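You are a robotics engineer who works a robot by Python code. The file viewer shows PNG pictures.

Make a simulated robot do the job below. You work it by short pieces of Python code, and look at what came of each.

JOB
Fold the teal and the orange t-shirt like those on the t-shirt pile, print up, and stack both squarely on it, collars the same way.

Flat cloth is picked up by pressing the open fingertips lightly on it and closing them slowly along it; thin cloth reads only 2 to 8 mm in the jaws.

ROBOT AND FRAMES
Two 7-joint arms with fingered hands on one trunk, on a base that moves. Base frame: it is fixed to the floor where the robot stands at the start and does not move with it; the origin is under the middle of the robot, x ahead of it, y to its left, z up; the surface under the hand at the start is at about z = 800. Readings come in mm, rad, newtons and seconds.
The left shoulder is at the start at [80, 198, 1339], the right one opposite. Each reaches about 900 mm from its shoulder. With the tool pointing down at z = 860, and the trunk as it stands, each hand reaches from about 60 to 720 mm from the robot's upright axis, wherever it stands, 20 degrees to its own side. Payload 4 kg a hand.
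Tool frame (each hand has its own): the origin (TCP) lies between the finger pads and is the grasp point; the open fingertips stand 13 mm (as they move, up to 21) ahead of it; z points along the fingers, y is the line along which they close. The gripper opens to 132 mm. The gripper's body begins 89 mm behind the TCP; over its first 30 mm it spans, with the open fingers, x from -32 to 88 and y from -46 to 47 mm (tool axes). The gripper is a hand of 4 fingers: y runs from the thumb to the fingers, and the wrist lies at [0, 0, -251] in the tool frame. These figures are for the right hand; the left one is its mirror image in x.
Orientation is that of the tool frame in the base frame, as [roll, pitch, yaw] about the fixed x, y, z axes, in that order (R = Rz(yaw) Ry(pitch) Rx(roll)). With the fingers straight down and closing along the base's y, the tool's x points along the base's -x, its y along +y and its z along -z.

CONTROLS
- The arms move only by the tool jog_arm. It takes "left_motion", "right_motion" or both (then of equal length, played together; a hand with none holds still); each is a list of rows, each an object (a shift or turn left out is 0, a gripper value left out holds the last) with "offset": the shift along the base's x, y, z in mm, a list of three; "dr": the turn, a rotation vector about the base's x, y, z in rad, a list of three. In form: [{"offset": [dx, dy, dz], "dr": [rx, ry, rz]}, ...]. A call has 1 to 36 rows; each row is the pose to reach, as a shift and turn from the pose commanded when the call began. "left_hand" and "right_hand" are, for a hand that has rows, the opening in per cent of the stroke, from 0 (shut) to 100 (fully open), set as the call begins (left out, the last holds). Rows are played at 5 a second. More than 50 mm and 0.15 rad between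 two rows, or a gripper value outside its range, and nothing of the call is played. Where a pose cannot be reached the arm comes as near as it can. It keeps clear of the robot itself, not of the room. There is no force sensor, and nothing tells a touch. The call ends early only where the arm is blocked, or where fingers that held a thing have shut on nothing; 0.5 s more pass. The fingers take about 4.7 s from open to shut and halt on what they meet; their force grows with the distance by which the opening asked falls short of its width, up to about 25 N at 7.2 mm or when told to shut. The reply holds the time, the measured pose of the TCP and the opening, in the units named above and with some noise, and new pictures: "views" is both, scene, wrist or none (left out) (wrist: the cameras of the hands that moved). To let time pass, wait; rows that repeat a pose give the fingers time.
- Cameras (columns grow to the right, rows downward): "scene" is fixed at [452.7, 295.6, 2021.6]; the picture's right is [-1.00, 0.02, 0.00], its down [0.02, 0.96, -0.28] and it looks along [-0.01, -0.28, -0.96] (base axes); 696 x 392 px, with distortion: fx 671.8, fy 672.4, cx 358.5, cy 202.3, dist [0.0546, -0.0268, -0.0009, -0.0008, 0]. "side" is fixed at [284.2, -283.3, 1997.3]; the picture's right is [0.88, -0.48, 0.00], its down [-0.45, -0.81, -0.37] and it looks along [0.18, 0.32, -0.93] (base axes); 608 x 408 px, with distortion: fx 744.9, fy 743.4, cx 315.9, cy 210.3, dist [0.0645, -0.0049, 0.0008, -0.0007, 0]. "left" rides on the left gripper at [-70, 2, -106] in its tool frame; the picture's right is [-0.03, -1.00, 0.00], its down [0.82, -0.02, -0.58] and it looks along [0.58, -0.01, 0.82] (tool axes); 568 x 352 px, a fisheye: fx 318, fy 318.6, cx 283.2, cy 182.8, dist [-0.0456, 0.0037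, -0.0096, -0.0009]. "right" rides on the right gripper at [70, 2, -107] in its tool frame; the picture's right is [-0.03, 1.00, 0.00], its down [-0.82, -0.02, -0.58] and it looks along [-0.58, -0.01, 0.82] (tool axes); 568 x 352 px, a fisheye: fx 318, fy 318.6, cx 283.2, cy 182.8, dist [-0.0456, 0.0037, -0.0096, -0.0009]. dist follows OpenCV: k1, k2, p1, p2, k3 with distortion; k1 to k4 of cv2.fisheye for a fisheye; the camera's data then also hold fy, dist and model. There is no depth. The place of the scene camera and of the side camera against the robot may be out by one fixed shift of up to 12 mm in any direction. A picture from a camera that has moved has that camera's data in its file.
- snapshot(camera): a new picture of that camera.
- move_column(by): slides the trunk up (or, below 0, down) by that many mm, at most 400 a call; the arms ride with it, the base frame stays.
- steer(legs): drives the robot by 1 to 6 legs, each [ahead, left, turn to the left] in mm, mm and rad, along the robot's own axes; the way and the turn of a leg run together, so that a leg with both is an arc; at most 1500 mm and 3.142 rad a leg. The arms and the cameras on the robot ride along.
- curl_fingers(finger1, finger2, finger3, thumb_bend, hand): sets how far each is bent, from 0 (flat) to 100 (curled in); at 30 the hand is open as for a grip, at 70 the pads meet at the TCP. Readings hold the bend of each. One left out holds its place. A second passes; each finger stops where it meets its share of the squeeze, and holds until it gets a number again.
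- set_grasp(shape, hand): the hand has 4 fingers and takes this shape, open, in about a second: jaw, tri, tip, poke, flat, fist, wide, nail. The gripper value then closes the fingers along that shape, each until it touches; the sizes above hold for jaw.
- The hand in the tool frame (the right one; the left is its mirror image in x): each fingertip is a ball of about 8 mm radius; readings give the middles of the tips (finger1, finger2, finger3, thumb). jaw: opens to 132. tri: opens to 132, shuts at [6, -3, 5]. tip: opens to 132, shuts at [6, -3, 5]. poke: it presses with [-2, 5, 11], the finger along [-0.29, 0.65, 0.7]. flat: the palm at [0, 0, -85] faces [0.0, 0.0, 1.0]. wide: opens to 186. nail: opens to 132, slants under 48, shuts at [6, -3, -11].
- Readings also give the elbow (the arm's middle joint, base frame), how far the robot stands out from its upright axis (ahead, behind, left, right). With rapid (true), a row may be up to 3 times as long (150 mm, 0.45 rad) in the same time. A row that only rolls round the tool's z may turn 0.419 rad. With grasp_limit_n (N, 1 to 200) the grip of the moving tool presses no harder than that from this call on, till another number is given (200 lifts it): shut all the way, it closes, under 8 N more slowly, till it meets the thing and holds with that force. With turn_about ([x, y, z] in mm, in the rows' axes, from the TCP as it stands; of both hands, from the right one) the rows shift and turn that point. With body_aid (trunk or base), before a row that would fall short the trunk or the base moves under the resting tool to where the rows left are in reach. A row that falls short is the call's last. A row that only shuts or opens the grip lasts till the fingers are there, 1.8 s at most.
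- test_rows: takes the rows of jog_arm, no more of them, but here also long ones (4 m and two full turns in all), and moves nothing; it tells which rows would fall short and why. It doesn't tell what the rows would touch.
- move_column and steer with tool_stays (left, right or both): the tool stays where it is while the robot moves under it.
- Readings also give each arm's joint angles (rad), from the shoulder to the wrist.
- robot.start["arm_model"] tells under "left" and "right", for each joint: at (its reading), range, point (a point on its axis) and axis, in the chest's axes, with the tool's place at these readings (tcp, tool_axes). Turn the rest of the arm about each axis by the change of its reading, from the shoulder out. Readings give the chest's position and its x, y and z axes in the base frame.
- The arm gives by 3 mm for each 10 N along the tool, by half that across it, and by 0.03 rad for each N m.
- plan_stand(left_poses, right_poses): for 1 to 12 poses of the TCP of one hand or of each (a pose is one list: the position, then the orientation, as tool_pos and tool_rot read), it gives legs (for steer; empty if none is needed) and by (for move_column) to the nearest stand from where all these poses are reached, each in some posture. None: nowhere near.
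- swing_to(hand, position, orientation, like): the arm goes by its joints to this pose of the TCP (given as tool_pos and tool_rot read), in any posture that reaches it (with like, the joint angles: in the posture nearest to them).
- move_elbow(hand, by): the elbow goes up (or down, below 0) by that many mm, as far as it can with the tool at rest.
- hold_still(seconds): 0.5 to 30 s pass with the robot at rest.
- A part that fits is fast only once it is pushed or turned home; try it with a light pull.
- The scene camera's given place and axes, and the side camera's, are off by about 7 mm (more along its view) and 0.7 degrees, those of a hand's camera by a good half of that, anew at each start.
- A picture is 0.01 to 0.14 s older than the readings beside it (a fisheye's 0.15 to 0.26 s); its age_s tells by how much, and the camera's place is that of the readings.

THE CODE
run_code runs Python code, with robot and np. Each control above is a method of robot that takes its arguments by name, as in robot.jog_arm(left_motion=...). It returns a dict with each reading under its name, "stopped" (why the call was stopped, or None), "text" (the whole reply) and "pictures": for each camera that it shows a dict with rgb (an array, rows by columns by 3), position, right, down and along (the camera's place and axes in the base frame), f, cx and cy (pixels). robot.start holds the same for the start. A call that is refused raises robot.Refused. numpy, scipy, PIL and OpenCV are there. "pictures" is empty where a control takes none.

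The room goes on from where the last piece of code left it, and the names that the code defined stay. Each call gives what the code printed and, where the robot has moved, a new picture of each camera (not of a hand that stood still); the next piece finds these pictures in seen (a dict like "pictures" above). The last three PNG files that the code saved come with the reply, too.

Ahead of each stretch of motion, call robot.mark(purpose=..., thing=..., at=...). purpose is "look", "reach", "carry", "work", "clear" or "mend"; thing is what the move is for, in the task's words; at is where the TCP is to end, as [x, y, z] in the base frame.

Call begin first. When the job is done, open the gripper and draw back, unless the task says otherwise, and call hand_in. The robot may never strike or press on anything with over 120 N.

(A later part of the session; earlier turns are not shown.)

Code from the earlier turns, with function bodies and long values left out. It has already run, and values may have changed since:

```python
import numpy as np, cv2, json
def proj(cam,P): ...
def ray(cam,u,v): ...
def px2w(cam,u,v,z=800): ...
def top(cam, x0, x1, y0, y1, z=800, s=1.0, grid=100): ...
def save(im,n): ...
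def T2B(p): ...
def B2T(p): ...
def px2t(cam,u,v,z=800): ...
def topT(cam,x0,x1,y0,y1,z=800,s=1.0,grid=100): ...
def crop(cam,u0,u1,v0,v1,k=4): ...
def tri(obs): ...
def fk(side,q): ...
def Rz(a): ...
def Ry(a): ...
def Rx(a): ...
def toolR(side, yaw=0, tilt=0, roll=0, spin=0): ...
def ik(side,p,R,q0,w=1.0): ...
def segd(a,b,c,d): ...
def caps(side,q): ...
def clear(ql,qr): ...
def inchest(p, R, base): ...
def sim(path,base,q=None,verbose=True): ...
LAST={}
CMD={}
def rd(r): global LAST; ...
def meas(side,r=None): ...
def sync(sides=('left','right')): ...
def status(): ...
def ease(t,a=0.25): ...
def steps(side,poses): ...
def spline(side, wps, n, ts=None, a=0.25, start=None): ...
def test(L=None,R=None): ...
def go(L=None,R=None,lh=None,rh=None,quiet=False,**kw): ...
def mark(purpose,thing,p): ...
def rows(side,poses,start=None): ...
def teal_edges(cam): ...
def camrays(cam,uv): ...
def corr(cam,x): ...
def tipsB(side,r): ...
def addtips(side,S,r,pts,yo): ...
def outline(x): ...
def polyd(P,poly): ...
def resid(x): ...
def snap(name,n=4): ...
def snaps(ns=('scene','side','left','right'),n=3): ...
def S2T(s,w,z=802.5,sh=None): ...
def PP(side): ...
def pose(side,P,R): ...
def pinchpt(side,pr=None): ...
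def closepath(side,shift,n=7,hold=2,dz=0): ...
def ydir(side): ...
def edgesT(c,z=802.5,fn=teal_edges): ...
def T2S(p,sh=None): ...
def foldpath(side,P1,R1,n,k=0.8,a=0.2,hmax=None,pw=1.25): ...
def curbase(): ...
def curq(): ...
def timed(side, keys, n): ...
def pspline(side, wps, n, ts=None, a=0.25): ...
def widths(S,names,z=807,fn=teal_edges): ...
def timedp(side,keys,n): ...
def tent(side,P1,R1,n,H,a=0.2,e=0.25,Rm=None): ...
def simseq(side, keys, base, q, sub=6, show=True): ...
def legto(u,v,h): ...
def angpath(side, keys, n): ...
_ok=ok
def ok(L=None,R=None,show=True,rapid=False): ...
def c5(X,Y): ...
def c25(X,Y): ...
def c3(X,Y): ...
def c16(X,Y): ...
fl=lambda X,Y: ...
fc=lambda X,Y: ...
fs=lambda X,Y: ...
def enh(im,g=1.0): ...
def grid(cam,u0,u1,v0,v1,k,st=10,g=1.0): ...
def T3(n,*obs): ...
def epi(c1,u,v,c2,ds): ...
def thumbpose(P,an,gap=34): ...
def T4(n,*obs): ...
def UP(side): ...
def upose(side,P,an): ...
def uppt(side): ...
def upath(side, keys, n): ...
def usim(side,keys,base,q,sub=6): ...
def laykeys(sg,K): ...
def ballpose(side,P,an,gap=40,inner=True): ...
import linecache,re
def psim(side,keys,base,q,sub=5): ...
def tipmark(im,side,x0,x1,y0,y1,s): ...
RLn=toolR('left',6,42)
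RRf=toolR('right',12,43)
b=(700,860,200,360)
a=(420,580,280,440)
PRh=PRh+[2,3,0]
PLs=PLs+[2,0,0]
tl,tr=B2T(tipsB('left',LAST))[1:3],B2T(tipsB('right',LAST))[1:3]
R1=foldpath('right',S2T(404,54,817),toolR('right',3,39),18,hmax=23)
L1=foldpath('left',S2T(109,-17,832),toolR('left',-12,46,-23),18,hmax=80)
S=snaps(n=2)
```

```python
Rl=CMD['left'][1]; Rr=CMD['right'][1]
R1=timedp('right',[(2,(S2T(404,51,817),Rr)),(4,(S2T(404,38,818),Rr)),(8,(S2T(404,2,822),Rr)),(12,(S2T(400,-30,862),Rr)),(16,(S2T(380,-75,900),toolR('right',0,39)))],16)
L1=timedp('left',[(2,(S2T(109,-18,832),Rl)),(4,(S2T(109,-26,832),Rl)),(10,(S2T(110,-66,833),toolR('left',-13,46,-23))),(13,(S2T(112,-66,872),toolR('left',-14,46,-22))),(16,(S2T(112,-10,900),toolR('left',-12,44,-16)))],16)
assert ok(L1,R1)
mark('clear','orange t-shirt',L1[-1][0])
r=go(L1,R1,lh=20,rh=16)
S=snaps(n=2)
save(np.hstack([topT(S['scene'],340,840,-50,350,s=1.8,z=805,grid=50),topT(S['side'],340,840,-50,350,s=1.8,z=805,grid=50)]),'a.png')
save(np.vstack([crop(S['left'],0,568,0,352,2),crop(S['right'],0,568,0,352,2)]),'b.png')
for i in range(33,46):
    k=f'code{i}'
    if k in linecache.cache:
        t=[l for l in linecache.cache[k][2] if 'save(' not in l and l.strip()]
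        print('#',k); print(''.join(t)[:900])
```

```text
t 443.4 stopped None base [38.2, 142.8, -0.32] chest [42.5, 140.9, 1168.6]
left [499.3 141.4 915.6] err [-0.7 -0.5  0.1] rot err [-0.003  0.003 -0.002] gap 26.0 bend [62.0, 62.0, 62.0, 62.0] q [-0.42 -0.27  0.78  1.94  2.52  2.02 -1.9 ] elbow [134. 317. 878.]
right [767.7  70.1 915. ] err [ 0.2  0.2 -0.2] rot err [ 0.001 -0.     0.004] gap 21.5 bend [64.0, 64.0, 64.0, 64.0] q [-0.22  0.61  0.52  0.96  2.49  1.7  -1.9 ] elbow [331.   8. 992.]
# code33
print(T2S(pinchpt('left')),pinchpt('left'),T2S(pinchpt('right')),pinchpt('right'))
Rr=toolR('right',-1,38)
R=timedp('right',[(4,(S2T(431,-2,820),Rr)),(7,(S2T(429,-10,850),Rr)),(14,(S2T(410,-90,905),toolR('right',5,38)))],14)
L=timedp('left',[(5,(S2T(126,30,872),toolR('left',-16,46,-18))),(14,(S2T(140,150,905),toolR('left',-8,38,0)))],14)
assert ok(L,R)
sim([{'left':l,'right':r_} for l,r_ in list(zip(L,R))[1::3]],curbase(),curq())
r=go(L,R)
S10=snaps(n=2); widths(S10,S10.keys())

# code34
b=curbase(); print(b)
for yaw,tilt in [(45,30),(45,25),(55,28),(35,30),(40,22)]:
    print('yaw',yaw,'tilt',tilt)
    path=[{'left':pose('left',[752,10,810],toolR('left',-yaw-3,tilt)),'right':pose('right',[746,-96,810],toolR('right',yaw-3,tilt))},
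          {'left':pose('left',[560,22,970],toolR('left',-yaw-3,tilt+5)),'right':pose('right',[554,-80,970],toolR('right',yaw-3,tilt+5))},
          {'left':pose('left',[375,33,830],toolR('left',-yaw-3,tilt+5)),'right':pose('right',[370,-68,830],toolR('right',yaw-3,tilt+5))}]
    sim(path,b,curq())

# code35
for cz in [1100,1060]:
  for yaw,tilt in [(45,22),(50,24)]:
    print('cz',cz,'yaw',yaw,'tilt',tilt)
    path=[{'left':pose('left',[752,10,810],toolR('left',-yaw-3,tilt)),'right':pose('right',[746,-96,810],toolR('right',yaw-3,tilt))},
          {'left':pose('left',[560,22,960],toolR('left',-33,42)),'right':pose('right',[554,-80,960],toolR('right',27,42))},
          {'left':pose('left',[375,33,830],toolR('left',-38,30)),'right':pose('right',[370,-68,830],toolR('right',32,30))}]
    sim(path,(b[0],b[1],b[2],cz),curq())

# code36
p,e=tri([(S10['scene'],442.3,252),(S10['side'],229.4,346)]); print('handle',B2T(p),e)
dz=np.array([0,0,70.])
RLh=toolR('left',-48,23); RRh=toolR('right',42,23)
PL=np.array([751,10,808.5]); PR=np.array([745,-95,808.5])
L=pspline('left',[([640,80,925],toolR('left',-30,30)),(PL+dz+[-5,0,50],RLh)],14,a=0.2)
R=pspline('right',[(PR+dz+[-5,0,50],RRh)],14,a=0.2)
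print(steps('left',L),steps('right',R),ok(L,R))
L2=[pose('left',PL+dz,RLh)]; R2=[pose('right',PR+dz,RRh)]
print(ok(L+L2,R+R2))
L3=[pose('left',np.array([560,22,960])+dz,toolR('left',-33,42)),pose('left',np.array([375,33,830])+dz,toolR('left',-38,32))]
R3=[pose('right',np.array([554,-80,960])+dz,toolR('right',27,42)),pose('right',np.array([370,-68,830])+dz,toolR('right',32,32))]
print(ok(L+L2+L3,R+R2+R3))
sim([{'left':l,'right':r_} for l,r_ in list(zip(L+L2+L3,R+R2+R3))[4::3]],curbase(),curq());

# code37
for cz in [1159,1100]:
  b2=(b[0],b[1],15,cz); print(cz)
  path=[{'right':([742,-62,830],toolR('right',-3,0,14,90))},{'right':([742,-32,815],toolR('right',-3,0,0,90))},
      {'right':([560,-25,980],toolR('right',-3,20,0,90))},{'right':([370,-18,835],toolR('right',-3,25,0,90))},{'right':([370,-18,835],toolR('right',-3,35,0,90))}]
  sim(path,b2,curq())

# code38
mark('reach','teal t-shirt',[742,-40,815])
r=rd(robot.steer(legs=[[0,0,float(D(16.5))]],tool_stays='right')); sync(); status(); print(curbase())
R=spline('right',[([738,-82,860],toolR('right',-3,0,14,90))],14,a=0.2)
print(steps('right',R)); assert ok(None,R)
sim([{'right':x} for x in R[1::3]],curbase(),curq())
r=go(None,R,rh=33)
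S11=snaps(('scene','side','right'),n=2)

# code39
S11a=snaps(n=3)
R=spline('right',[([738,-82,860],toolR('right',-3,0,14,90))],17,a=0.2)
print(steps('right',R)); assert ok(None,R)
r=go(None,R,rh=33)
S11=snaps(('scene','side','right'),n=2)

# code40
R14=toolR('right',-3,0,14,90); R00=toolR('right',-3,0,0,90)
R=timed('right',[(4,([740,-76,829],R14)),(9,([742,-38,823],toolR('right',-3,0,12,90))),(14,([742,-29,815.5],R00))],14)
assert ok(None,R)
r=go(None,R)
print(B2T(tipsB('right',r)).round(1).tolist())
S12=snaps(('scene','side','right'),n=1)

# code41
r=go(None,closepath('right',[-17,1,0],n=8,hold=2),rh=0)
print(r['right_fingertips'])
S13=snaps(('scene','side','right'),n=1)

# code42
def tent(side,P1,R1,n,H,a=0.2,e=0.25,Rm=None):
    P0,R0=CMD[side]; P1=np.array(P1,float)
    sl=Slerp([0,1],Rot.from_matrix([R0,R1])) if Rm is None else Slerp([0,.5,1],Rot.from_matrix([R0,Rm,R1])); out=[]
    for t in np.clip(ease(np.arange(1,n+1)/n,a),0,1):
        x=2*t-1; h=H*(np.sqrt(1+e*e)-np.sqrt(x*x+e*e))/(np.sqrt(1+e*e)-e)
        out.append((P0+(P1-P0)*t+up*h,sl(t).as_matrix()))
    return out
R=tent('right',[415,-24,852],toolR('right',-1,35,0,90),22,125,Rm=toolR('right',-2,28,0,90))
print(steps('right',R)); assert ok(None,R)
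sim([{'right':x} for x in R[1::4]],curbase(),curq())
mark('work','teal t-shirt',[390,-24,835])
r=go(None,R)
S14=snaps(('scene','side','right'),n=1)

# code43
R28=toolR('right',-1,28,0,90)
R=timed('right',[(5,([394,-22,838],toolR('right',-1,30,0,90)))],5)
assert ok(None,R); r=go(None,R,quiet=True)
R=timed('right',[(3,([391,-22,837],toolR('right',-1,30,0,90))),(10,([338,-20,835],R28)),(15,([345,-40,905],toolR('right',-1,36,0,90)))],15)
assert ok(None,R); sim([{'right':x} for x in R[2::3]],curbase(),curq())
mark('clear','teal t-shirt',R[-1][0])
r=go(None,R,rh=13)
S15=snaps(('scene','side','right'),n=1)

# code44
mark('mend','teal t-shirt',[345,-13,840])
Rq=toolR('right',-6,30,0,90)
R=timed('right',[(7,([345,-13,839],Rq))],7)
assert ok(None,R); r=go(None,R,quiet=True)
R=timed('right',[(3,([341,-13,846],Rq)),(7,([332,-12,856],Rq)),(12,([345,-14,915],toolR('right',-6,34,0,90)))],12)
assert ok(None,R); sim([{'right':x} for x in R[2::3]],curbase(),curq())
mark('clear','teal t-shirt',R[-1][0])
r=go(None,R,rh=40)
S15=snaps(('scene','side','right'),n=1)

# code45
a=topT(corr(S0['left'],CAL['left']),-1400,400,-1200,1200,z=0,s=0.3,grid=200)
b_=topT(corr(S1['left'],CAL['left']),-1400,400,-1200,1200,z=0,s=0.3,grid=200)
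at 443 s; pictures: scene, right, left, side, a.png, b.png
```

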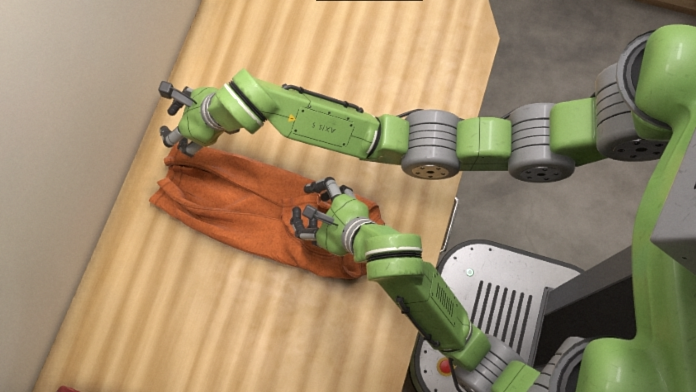

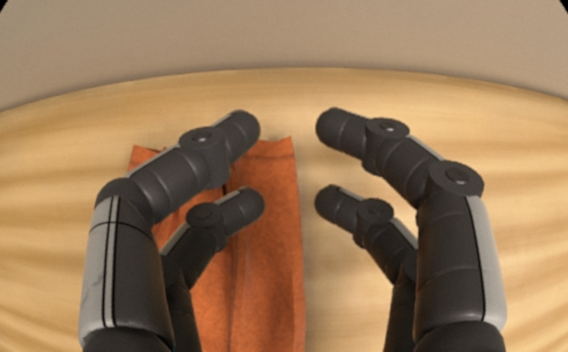

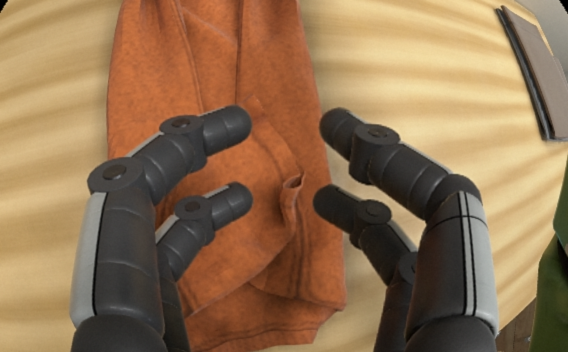

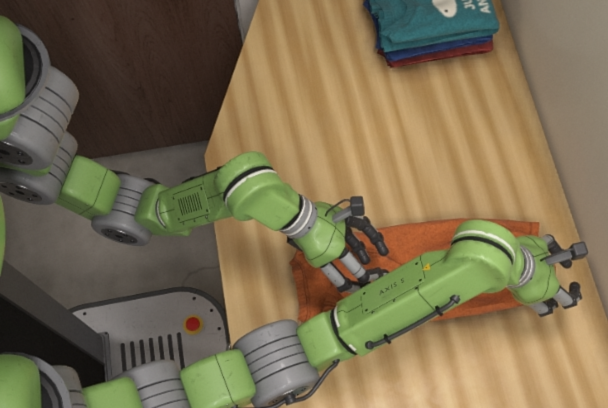

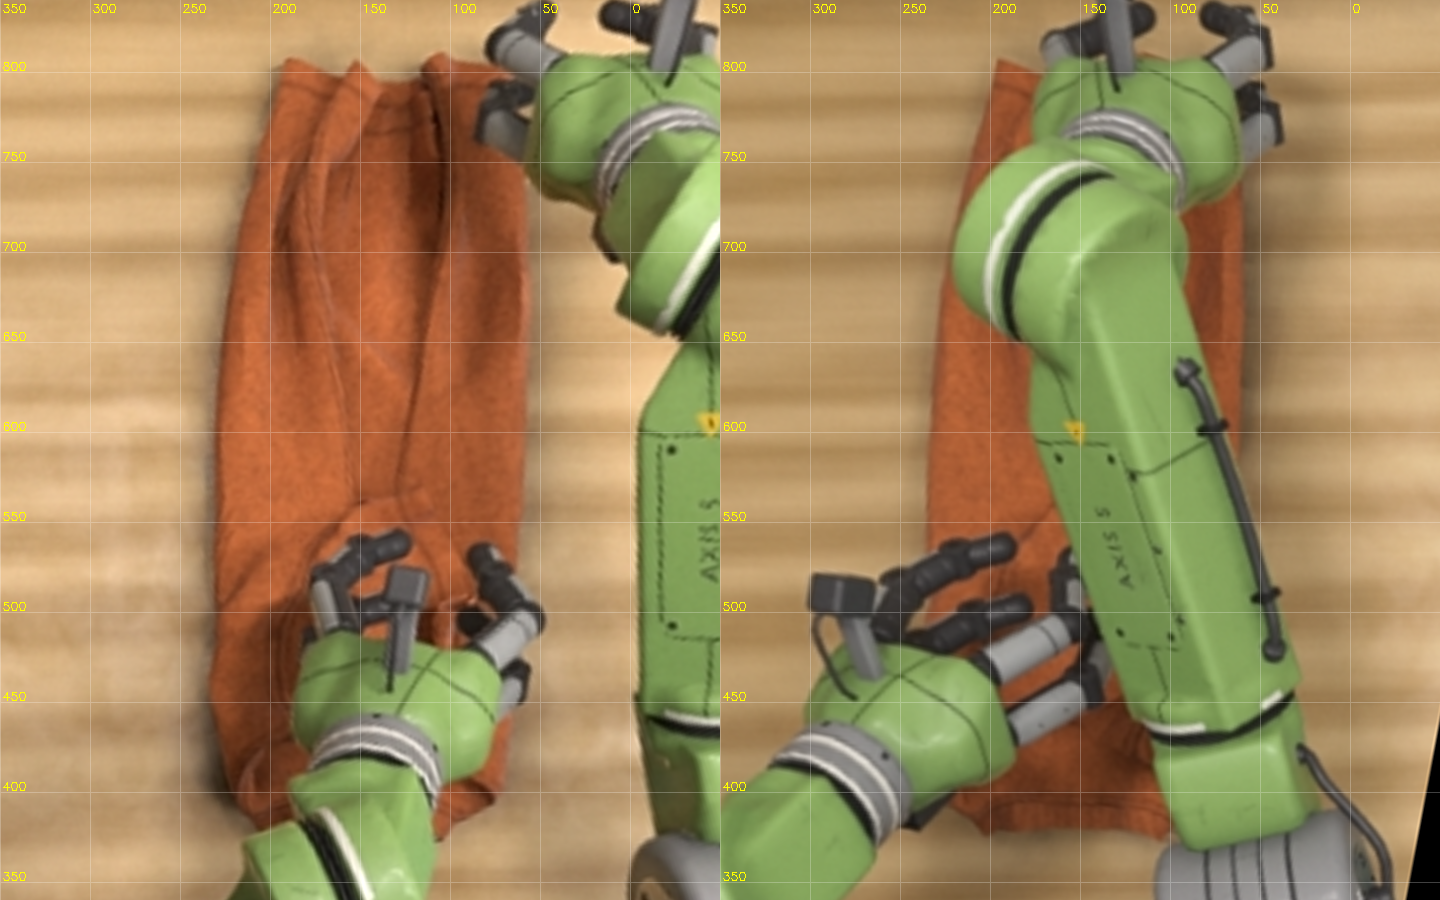

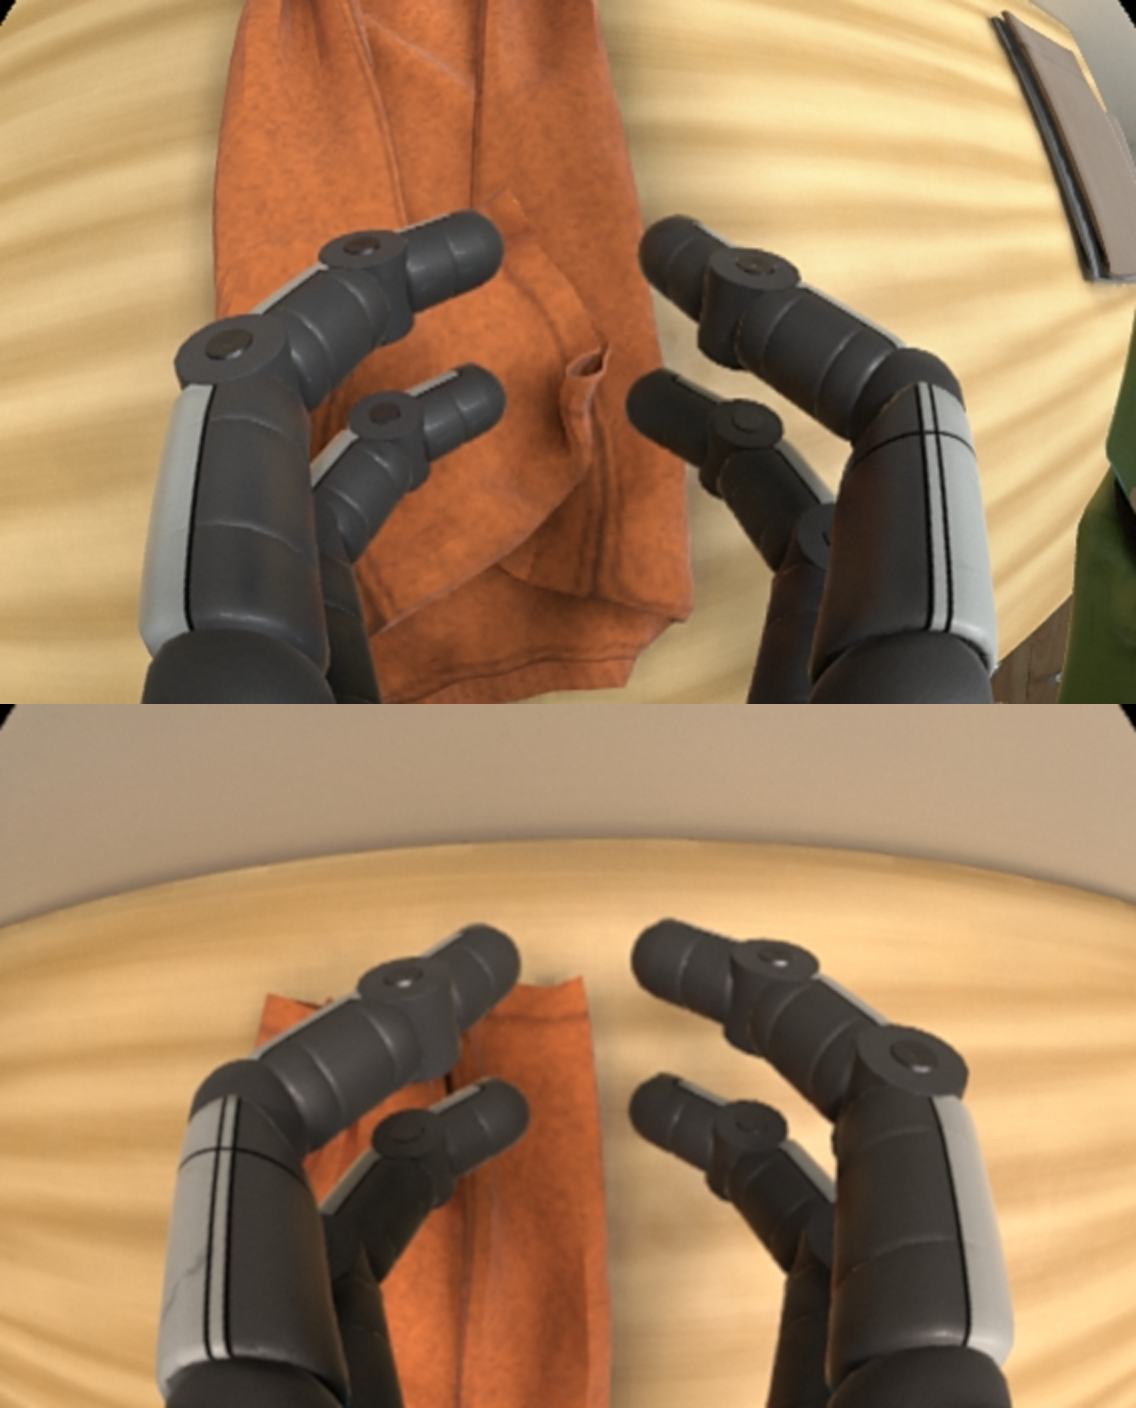

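```python
print(LAST['stands out'])
Lp=[([420,380,930],toolR('left',0,42))]*8
for d,te in [(95,30),(95,18),(85,22),(75,22)]:
    Rp=[([761-d,80,880],toolR('right',-1,5,10,90)),([761-d,129,816],toolR('right',-1,0,0,90)),([600-d,138,960],toolR('right',-1,te-2,0,90)),([465-d,148,852],toolR('right',-1,te+4,0,90)),([440-d,149,838],toolR('right',-1,te,0,90)),([410-d,149,846],toolR('right',-1,te,0,90)),([385-d,149,858],toolR('right',-1,te,0,90)),([400-d,149,920],toolR('right',-1,te+4,0,90))]
    Rp=[(np.array(p,float),R) for p,R in Rp]; Lq=[(np.array(p,float),R) for p,R in Lp]
    print(d,te,_ok(Lq,Rp,True))
simseq('right',[((768,70,915),0,39,0,0),((666,80,880),-1,5,10,90),((666,129,816),-1,0,0,90),((505,138,960),-1,20,0,90),((345,149,838),-1,22,0,90),((290,149,858),-1,22,0,90)],curbase(),curq()['right'])
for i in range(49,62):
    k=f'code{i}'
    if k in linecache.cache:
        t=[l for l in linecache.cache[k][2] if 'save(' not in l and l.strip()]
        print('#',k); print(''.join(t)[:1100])
```

```text
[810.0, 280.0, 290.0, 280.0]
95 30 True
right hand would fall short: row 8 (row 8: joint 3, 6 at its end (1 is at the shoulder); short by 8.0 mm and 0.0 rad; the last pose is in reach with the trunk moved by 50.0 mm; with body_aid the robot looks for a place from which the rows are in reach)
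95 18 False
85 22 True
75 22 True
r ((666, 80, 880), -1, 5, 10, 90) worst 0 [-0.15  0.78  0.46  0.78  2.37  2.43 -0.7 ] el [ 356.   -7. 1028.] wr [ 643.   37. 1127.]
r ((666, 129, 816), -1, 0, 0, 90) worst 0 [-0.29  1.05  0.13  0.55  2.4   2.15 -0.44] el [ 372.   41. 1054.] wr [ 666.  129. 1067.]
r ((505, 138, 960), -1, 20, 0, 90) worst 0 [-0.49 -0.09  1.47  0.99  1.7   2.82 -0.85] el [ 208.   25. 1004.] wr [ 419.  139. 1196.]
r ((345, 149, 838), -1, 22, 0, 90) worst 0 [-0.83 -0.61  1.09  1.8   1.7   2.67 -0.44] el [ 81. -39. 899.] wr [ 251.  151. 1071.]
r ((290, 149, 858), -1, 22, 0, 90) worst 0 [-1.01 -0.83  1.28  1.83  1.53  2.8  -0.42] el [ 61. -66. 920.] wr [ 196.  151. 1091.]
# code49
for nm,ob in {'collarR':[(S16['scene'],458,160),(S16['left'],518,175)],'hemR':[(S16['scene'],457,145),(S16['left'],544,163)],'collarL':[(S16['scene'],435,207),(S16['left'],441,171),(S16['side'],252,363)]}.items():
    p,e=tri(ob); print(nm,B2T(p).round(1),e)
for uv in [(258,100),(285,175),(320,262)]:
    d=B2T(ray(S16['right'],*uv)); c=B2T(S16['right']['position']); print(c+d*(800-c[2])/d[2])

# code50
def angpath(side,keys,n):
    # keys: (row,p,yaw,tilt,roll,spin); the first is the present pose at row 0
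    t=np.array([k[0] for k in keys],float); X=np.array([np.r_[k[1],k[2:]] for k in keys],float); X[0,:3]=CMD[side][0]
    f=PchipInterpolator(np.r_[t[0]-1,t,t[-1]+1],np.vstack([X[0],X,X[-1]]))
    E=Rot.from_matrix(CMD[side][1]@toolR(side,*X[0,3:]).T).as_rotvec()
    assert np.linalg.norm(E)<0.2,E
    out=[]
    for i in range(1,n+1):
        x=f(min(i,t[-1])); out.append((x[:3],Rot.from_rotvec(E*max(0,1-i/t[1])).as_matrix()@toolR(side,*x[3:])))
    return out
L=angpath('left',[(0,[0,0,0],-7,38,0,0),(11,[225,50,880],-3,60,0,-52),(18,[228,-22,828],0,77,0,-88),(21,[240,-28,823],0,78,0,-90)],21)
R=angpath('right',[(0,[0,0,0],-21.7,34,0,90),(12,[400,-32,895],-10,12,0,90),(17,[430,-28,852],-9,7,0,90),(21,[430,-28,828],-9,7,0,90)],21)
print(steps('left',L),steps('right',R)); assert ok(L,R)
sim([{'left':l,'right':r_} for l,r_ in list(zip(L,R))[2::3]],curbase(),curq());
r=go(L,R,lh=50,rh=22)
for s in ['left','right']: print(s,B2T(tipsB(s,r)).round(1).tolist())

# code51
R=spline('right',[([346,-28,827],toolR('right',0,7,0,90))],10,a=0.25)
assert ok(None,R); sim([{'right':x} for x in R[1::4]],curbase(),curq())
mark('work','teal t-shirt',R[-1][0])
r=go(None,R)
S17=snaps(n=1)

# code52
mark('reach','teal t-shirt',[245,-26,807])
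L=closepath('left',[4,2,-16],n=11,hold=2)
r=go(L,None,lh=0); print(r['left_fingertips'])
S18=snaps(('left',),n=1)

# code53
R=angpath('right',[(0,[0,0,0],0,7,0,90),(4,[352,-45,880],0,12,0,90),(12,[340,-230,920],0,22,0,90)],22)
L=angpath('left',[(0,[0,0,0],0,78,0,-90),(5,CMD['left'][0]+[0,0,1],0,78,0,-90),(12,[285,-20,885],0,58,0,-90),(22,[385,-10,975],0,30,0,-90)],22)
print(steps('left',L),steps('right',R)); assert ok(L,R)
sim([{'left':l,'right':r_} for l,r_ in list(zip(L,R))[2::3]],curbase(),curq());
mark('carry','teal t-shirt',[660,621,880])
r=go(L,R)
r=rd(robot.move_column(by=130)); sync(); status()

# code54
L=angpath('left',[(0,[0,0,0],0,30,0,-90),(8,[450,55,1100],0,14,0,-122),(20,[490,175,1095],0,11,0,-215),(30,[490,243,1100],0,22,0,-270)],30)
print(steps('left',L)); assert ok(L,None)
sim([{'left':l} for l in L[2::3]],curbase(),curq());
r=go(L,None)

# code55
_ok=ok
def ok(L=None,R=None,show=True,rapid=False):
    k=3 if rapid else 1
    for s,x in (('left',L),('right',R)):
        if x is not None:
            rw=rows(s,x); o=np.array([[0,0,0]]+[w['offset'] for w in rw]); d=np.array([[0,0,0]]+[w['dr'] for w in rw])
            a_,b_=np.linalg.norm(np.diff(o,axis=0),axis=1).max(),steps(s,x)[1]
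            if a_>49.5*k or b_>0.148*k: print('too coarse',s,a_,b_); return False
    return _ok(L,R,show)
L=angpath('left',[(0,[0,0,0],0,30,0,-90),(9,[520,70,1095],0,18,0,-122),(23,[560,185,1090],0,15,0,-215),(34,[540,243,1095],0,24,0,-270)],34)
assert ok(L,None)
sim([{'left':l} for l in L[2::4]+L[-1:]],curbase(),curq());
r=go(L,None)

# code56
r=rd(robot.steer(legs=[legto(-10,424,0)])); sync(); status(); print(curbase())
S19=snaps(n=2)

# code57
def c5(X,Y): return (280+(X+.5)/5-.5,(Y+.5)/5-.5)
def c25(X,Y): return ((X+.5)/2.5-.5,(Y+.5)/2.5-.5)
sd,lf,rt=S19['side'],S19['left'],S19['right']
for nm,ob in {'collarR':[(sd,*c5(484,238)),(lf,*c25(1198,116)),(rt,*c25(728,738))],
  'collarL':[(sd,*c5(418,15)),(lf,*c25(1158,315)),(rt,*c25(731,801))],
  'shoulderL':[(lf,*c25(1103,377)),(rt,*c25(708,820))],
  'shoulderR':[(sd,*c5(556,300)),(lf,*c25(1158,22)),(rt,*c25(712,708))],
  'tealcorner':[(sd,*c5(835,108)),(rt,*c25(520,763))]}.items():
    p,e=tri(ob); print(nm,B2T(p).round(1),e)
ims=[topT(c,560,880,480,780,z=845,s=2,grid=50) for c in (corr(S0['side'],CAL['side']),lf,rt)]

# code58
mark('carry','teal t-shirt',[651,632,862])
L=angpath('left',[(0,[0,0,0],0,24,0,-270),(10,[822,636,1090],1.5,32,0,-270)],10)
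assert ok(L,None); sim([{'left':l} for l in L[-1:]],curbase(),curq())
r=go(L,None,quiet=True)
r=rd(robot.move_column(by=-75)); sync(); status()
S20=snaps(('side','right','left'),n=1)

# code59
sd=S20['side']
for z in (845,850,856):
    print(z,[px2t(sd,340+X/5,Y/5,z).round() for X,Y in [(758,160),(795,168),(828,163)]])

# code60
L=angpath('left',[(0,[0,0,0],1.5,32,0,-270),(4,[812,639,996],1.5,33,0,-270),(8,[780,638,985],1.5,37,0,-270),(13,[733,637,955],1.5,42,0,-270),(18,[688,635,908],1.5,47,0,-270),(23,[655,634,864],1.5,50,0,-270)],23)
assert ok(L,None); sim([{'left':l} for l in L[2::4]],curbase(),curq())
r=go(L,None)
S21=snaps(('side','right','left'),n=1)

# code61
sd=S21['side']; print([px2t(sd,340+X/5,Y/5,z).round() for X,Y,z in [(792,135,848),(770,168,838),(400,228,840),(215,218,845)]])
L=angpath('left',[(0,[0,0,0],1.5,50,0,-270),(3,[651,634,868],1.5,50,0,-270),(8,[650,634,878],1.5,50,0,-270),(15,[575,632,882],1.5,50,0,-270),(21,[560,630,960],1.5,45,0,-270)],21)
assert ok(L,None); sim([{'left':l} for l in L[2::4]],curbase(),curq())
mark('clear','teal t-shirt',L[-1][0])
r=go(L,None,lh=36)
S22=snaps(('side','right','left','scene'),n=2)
at 443 s; pictures: scene, side
```

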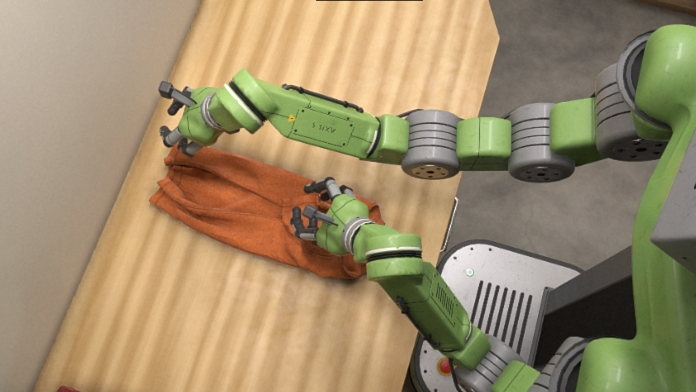

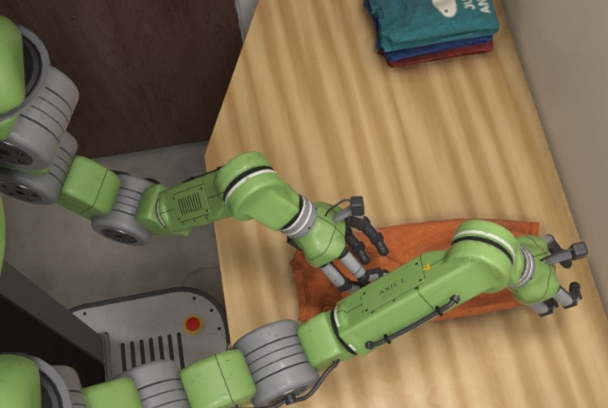

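```python
Rd=toolR('left',-5,40)
L1=timedp('left',[(6,((472,149,838),Rd)),(9,((472,149,815),Rd)),(10,((471,149,815),Rd)),(22,((384,149,815),Rd))],22)
R1=angpath('right',[(0,(0,0,0),0,39,0,0),(20,(668,55,885),-1,6,12,90)],22)
assert ok(L1,R1)
sim([{'left':l,'right':r_} for l,r_ in list(zip(L1,R1))[3::6]],curbase(),curq())
mark('work','orange t-shirt',L1[-1][0])
r=go(L1,R1,lh=40,rh=33)
print(B2T(tipsB('left',LAST)).round(1))
S=snaps(n=2)
save(np.hstack([topT(S['scene'],250,800,-50,350,s=1.8,z=805,grid=50),topT(S['side'],250,800,-50,350,s=1.8,z=805,grid=50)]),'a.png')
```

```text
l e=0,0.00 q=[-0.58 -0.3   0.79  1.85  2.21  2.05 -1.89] el=[122. 311. 878.] | r e=0,0.00 q=[-0.2   0.64  0.51  0.93  2.49  1.77 -1.76] el=[333.   6. 998.] |  clr 53
l e=0,0.00 q=[-0.63 -0.31  0.71  1.83  2.17  1.94 -1.78] el=[107. 318. 868.] | r e=0,0.00 q=[-0.16  0.68  0.51  0.9   2.47  2.08 -1.29] el=[ 342.   -6. 1010.] |  clr 38
l e=0,0.00 q=[-0.73 -0.43  0.72  1.94  2.09  1.99 -1.73] el=[ 78. 338. 866.] | r e=0,0.00 q=[-0.1   0.73  0.5   0.83  2.42  2.37 -0.85] el=[ 351.  -20. 1021.] |  clr 57
l e=0,0.00 q=[-0.84 -0.54  0.73  2.03  2.    2.04 -1.68] el=[ 57. 359. 867.] | r e=0,0.00 q=[-0.09  0.74  0.49  0.81  2.4   2.45 -0.74] el=[ 354.  -23. 1024.] |  clr 64
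t 448.3 stopped None base [38.2, 142.8, -0.32] chest [42.0, 140.9, 1166.7]
left [394.  148.2 830.6] err [-0.5  0.1  0.2] rot err [-0.004  0.004 -0.008] gap 52.8 bend [54.0, 54.0, 54.0, 54.0] q [-0.85 -0.56  0.74  2.04  2.    2.06 -1.69] elbow [ 57. 361. 866.]
right [668.4  54.9 884.2] err [ 0.4 -0.1 -0.8] rot err [ 0.001 -0.002  0.004] gap 43.5 bend [57.0, 57.0, 57.0, 57.0] q [-0.09  0.72  0.52  0.82  2.39  2.47 -0.76] elbow [ 353.  -24. 1020.]
[[414.9 180.1 836.9]
 [387.4 183.5 814.8]
 [379.8 114.5 815.2]
 [408.8 111.3 839. ]]
at 450 s; pictures: scene, right, left, side, a.png
```

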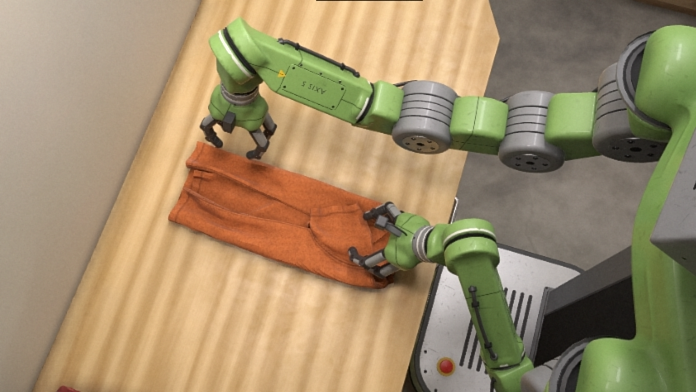

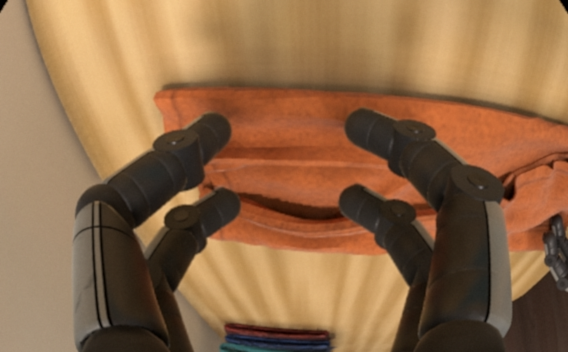

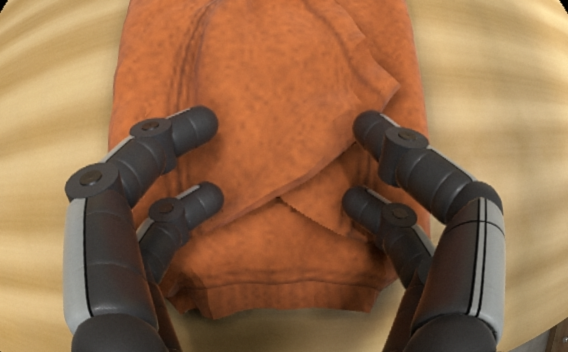

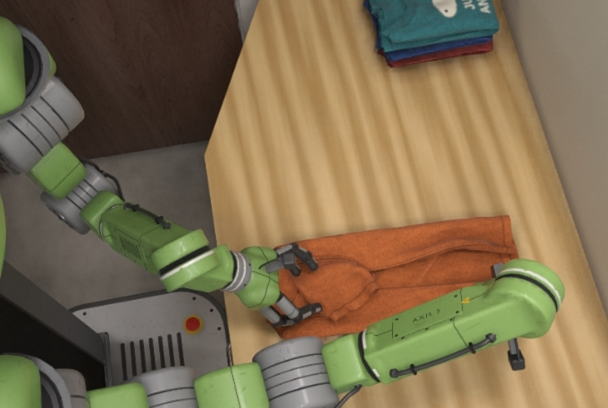

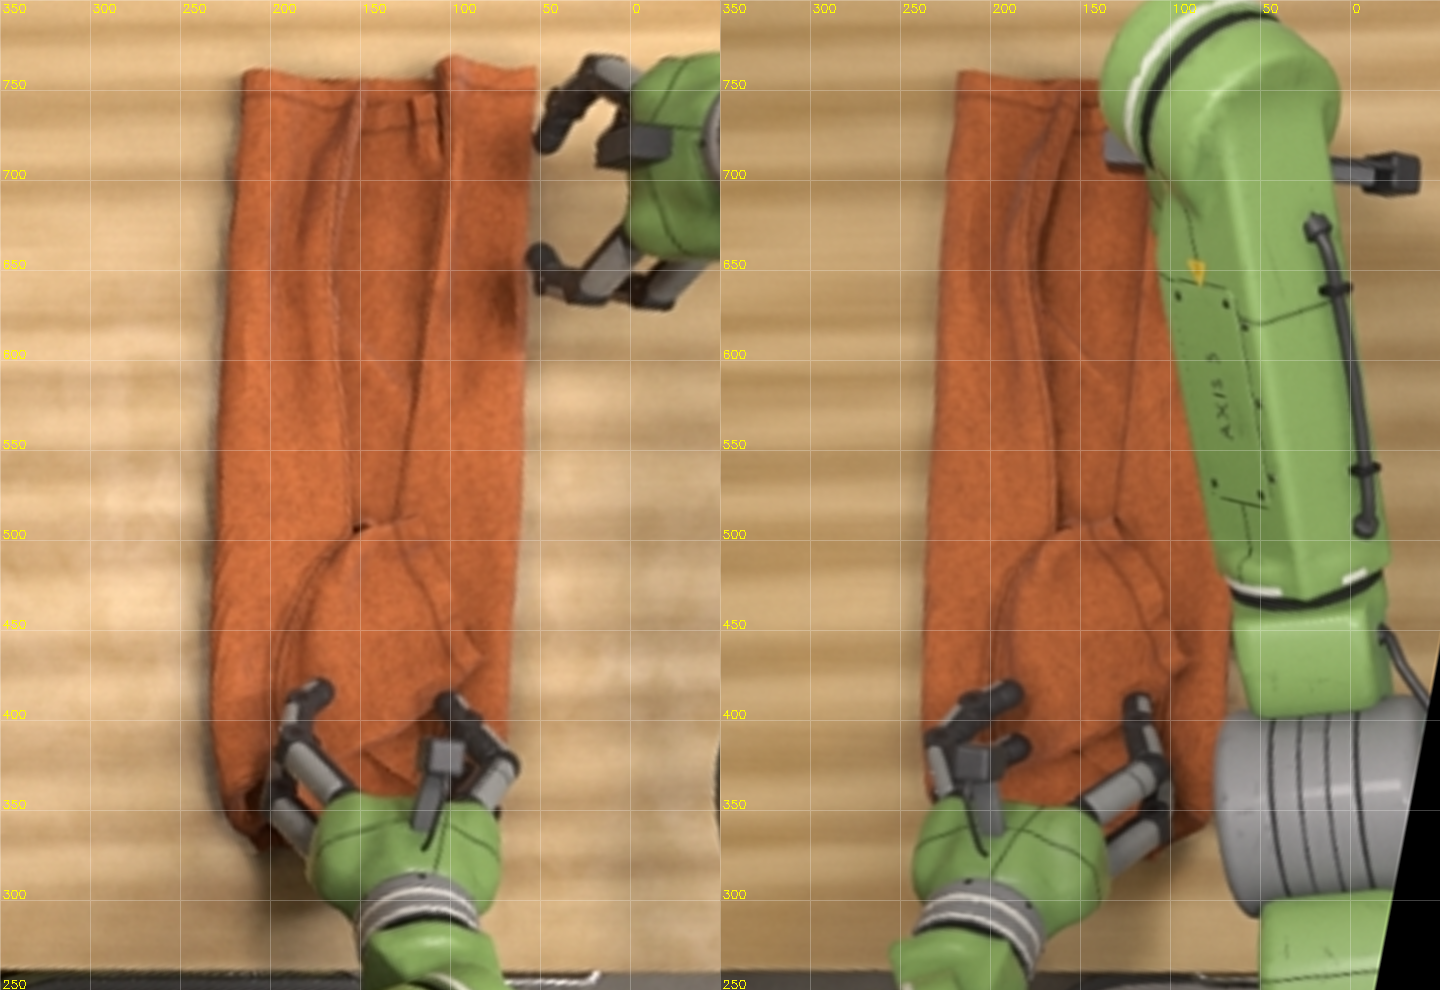

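```python
L1=timedp('left',[(2,((384,149,811.5),Rd)),(9,((342,149,811.5),Rd))],9)
assert ok(L1,None)
r=go(L1,None)
print(B2T(tipsB('left',LAST)).round(1))
S=snaps(('scene','side'),n=2)
save(np.hstack([topT(S['scene'],250,800,-50,350,s=1.8,z=805,grid=50),topT(S['side'],250,800,-50,350,s=1.8,z=805,grid=50)]),'a.png')
```

```text
t 451.8 stopped None base [38.2, 142.8, -0.32] chest [41.8, 141.0, 1166.7]
left [352.9 148.2 828.5] err [0.4 0.1 1.6] rot err [-0.003  0.    -0.007] gap 52.2 bend [54.0, 54.0, 54.0, 54.0] q [-1.   -0.65  0.74  2.12  1.89  2.1  -1.6 ] elbow [ 44. 387. 869.]
right [668.3  55.  884.3] err [ 0.3 -0.  -0.7] rot err [ 0.001 -0.002  0.004] gap 43.5 bend [57.0, 57.0, 57.0, 57.0] q [-0.09  0.72  0.52  0.82  2.39  2.47 -0.76] elbow [ 353.  -24. 1020.]
[[373.7 180.2 834.9]
 [346.4 182.6 812.1]
 [338.9 115.3 813.4]
 [367.7 111.3 836.9]]
at 452 s; pictures: scene, left, side, a.png
```

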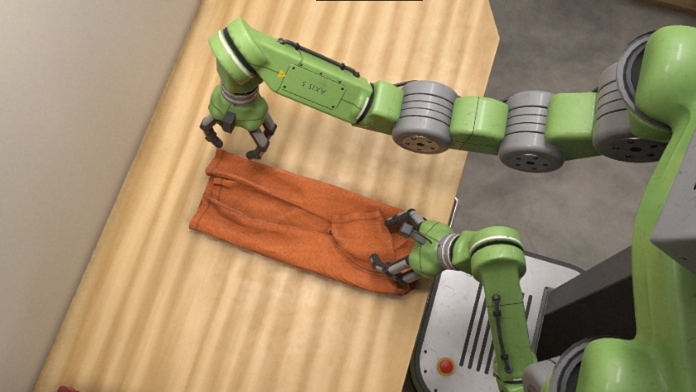

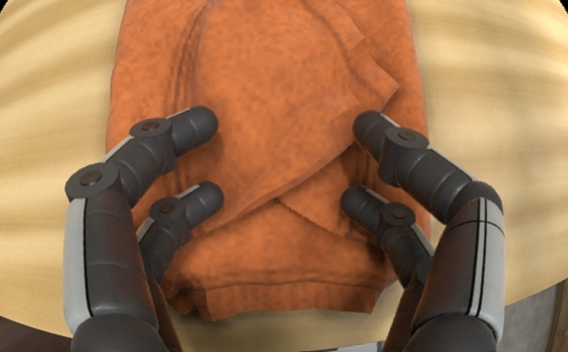

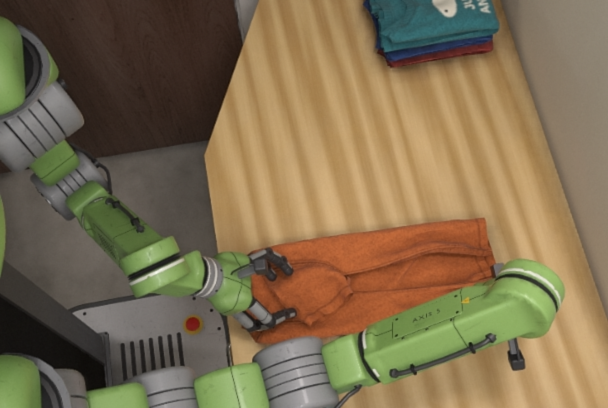

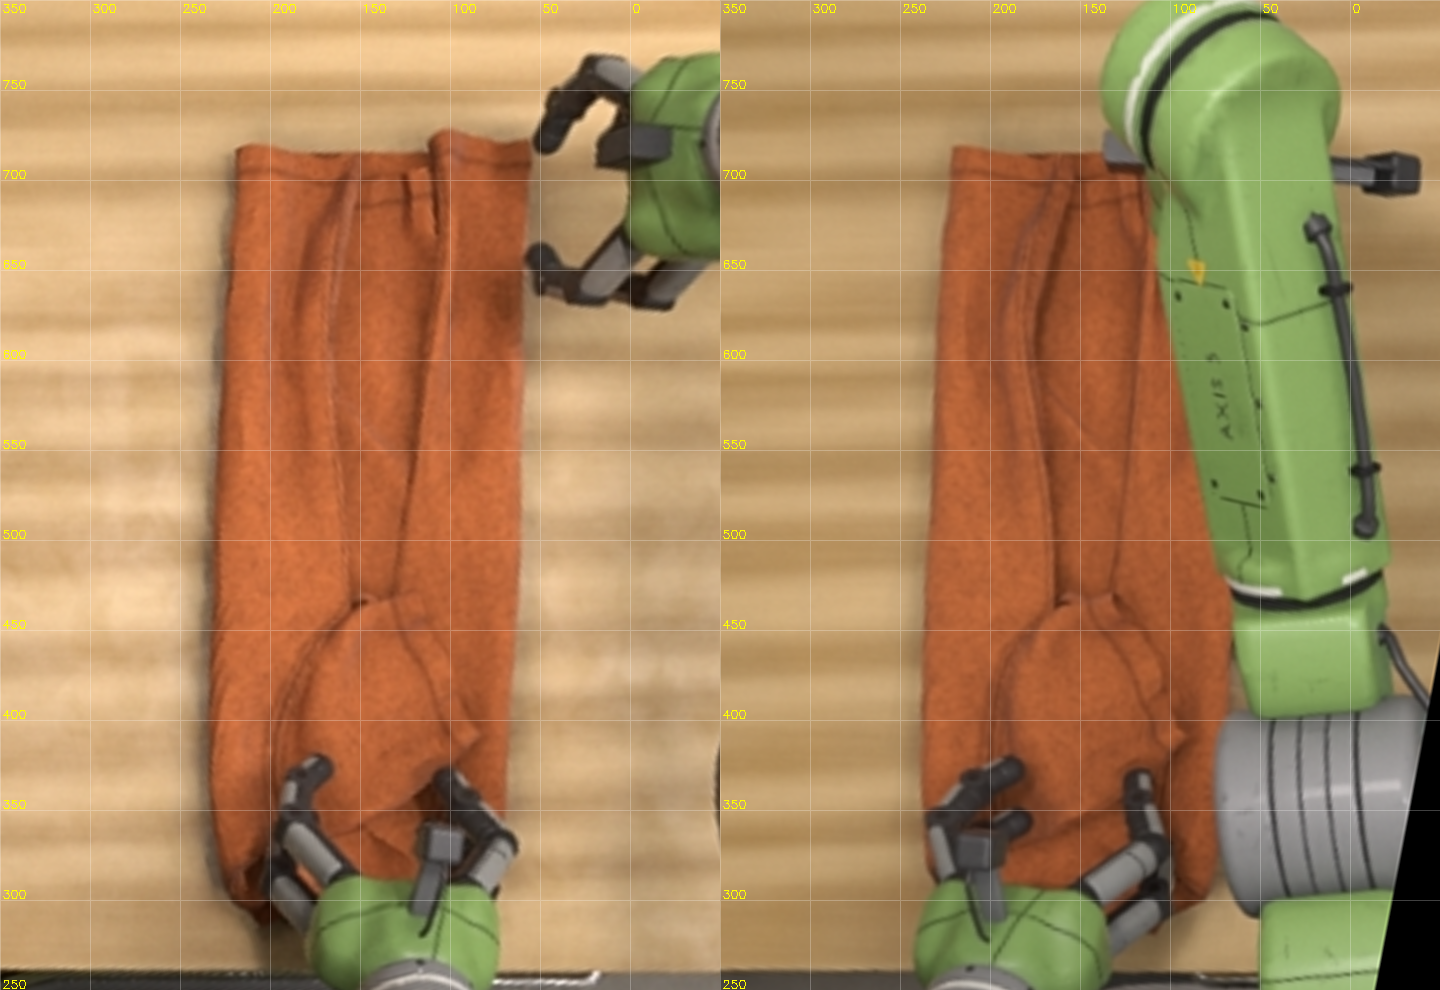

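```python
def hp(side,u,vc,hw,z,tilt,roll,yaw=-1.5):
    sg=1 if side=='left' else -1
    return (np.array([u,vc+sg*hw,z],float),toolR(side,yaw,tilt,-sg*roll,-sg*90))
for hw,roll in [(42,12),(45,8),(38,14),(46,5)]:
  for te in (25,35):
    K=[(500,145,hw+60,900,20,roll),(676,139,hw,860,0,roll),(676,139,hw,818,0,roll),(590,142,hw,900,te*.6,roll),(510,145,hw,950,te,roll),(430,149,hw,895,te+4,roll),(345,152,hw,840,te,roll),(300,152,hw,856,te,roll),(330,152,hw+20,920,te+8,roll)]
    Lq=[hp('left',*k) for k in K]; Rq=[hp('right',*k) for k in K]; Rq[0]=Rq[1]
    print(hw,roll,te,_ok(Lq,Rq,True))
K=[(676,139,42,818,0,12),(590,142,42,900,18,12),(510,145,42,950,30,12),(430,149,42,895,34,12),(345,152,42,840,30,12),(300,152,42,856,30,12)]
sim([{'left':hp('left',*k),'right':hp('right',*k)} for k in K],curbase(),curq());
```

```text
42 12 25 True
42 12 35 True
45 8 25 True
45 8 35 True
38 14 25 True
38 14 35 True
46 5 25 True
46 5 35 True
l e=0,0.00 q=[-0.19  1.05  0.04  0.67  2.61  2.15 -0.55] el=[ 376.  289. 1040.] | r e=0,0.00 q=[-0.15  0.95  0.21  0.62  2.6   2.16 -0.53] el=[ 372.   -2. 1036.] |  clr 14
l e=0,0.00 q=[-0.25  0.3   0.72  1.31  2.22  2.6  -0.74] el=[275. 295. 950.] | r e=0,0.00 q=[-0.22  0.23  0.84  1.24  2.24  2.55 -0.67] el=[268.  -4. 954.] |  clr 14
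l e=0,0.00 q=[-0.34 -0.09  1.    1.66  2.02  2.7  -0.77] el=[202. 300. 925.] | r e=0,0.00 q=[-0.34 -0.16  1.09  1.61  2.04  2.63 -0.67] el=[194.  -6. 930.] |  clr 14
l e=0,0.00 q=[-0.46 -0.35  0.75  2.13  2.11  2.46 -0.52] el=[107. 327. 869.] | r e=0,0.00 q=[-0.49 -0.42  0.85  2.06  2.09  2.41 -0.41] el=[102. -33. 876.] |  clr 14
l e=0,0.00 q=[-0.6  -0.56  0.55  2.39  2.17  2.32 -0.29] el=[ 25. 375. 856.] | r e=0,0.00 q=[-0.67 -0.61  0.66  2.31  2.12  2.29 -0.18] el=[ 29. -83. 863.] |  clr 14
l e=0,0.00 q=[-0.77 -0.68  0.61  2.49  2.02  2.4  -0.23] el=[ 10. 403. 867.] | r e=0,0.00 q=[-0.85 -0.74  0.71  2.4   1.96  2.38 -0.11] el=[  17. -111.  874.] |  clr 14
at 452 s; pictures: scene, side
```

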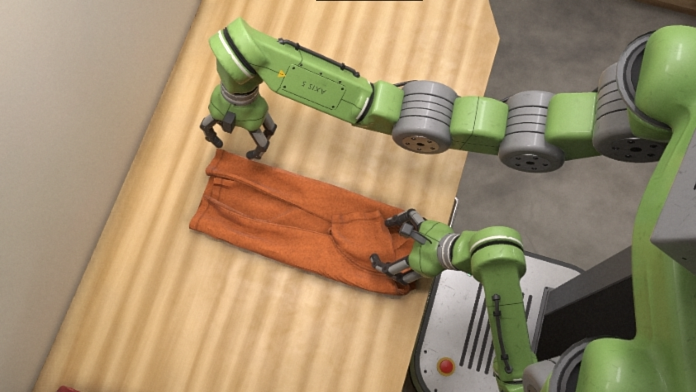

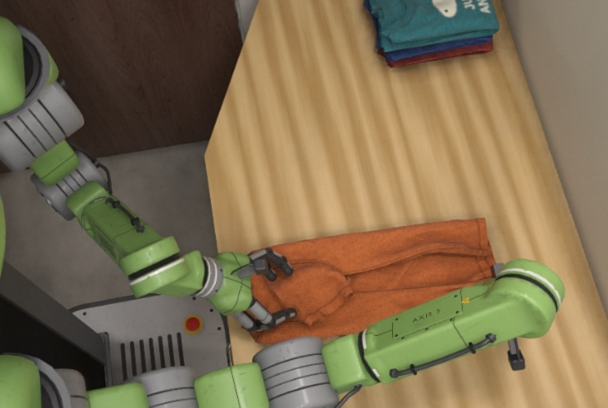

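```python
L1=angpath('left',[(0,(0,0,0),-5,40,0,0),(4,(362,158,872),-5,39,-1,-3),(14,(570,215,905),-2,16,-11,-60),(22,(677,187,858),-1.5,0,-15,-90)],22)
R1=angpath('right',[(0,(0,0,0),-1,6,12,90),(12,(668,55,884),-1,6,12,90),(22,(677,92,858),-1.5,0,15,90)],22)
assert ok(L1,R1)
sim([{'left':l,'right':r_} for l,r_ in list(zip(L1,R1))[3::6]],curbase(),curq())
mark('reach','orange t-shirt',(677,187,821))
r=go(L1,R1,lh=33,rh=33)
print(B2T(tipsB('left',LAST)).round(1),B2T(tipsB('right',LAST)).round(1))
S=snaps(n=2)
save(np.hstack([topT(S['scene'],250,800,-50,350,s=1.8,z=805,grid=50),topT(S['side'],250,800,-50,350,s=1.8,z=805,grid=50)]),'a.png')
save(np.hstack([topT(S['left'],580,760,100,280,s=4,z=806,grid=20),topT(S['right'],580,760,0,180,s=4,z=806,grid=20)]),'b.png')
```

```text
too coarse left 27.837386730797846 0.1522106983613438
Traceback (most recent call last):
  File "code129", line 4, in <module>
    assert ok(L1,R1)
           ~~^^^^^^^
AssertionError
at 452 s; pictures: none, as the robot has not moved
```

```python
L1=angpath('left',[(0,(0,0,0),-5,40,0,0),(4,(362,158,872),-5,39,-1,-5),(16,(570,215,905),-2,16,-11,-62),(25,(677,187,858),-1.5,0,-15,-90)],25)
R1=angpath('right',[(0,(0,0,0),-1,6,12,90),(15,(668,55,884),-1,6,12,90),(25,(677,92,858),-1.5,0,15,90)],25)
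assert ok(L1,R1)
sim([{'left':l,'right':r_} for l,r_ in list(zip(L1,R1))[0::6]],curbase(),curq())
mark('reach','orange t-shirt',(677,187,821))
r=go(L1,R1,lh=33,rh=33)
print(B2T(tipsB('left',LAST)).round(1),B2T(tipsB('right',LAST)).round(1))
S=snaps(n=2)
save(np.hstack([topT(S['scene'],250,800,-50,350,s=1.8,z=805,grid=50),topT(S['side'],250,800,-50,350,s=1.8,z=805,grid=50)]),'a.png')
save(np.hstack([topT(S['left'],580,760,100,280,s=4,z=806,grid=20),topT(S['right'],580,760,0,180,s=4,z=806,grid=20)]),'b.png')
```

```text
l e=0,0.00 q=[-0.98 -0.64  0.76  2.1   1.89  2.12 -1.62] el=[ 44. 382. 870.] | r e=0,0.00 q=[-0.09  0.74  0.5   0.8   2.4   2.45 -0.75] el=[ 354.  -23. 1023.] |  clr 69
l e=0,0.00 q=[-0.71 -0.58  0.96  2.03  1.94  2.35 -1.73] el=[ 73. 342. 884.] | r e=0,0.00 q=[-0.09  0.74  0.5   0.8   2.4   2.45 -0.75] el=[ 354.  -23. 1023.] |  clr 101
l e=0,0.00 q=[-0.28 -0.09  1.    1.52  2.05  2.7  -1.6 ] el=[203. 308. 925.] | r e=0,0.00 q=[-0.09  0.74  0.49  0.8   2.4   2.45 -0.74] el=[ 354.  -23. 1023.] |  clr 146
l e=0,0.00 q=[-0.16  0.51  0.6   1.1   2.21  2.7  -1.17] el=[315. 306. 979.] | r e=0,0.00 q=[-0.1   0.81  0.42  0.76  2.46  2.4  -0.7 ] el=[ 361.  -19. 1029.] |  clr 81
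l e=0,0.00 q=[-0.16  1.04  0.14  0.68  2.58  2.28 -0.63] el=[ 379.  298. 1050.] | r e=0,0.00 q=[-0.12  0.95  0.27  0.65  2.57  2.29 -0.61] el=[ 375.  -11. 1046.] |  clr 25
t 457.9 stopped None base [38.2, 142.8, -0.32] chest [44.0, 140.2, 1167.8]
left [676.5 187.5 857.2] err [-0.5  0.5 -0.8] rot err [-0.002 -0.006 -0.005] gap 42.9 bend [57.0, 57.0, 57.0, 57.0] q [-0.15  0.96  0.23  0.7   2.56  2.32 -0.66] elbow [ 374.  299. 1042.]
right [677.8  91.9 857.4] err [ 0.8 -0.1 -0.6] rot err [ 0.002 -0.007  0.001] gap 43.5 bend [57.0, 57.0, 57.0, 57.0] q [-0.13  0.91  0.28  0.71  2.54  2.34 -0.64] elbow [ 373.  -12. 1037.]
[[647.2 204.1 847.5]
 [645.4 169.5 856.4]
 [706.1 167.8 857.8]
 [707.  203.3 848.3]] [[647.1  77.3 847. ]
 [648.2 112.1 857.5]
 [708.9 110.4 856.9]
 [707.3  75.1 848.4]]
at 458 s; pictures: scene, right, left, side, a.png, b.png
```

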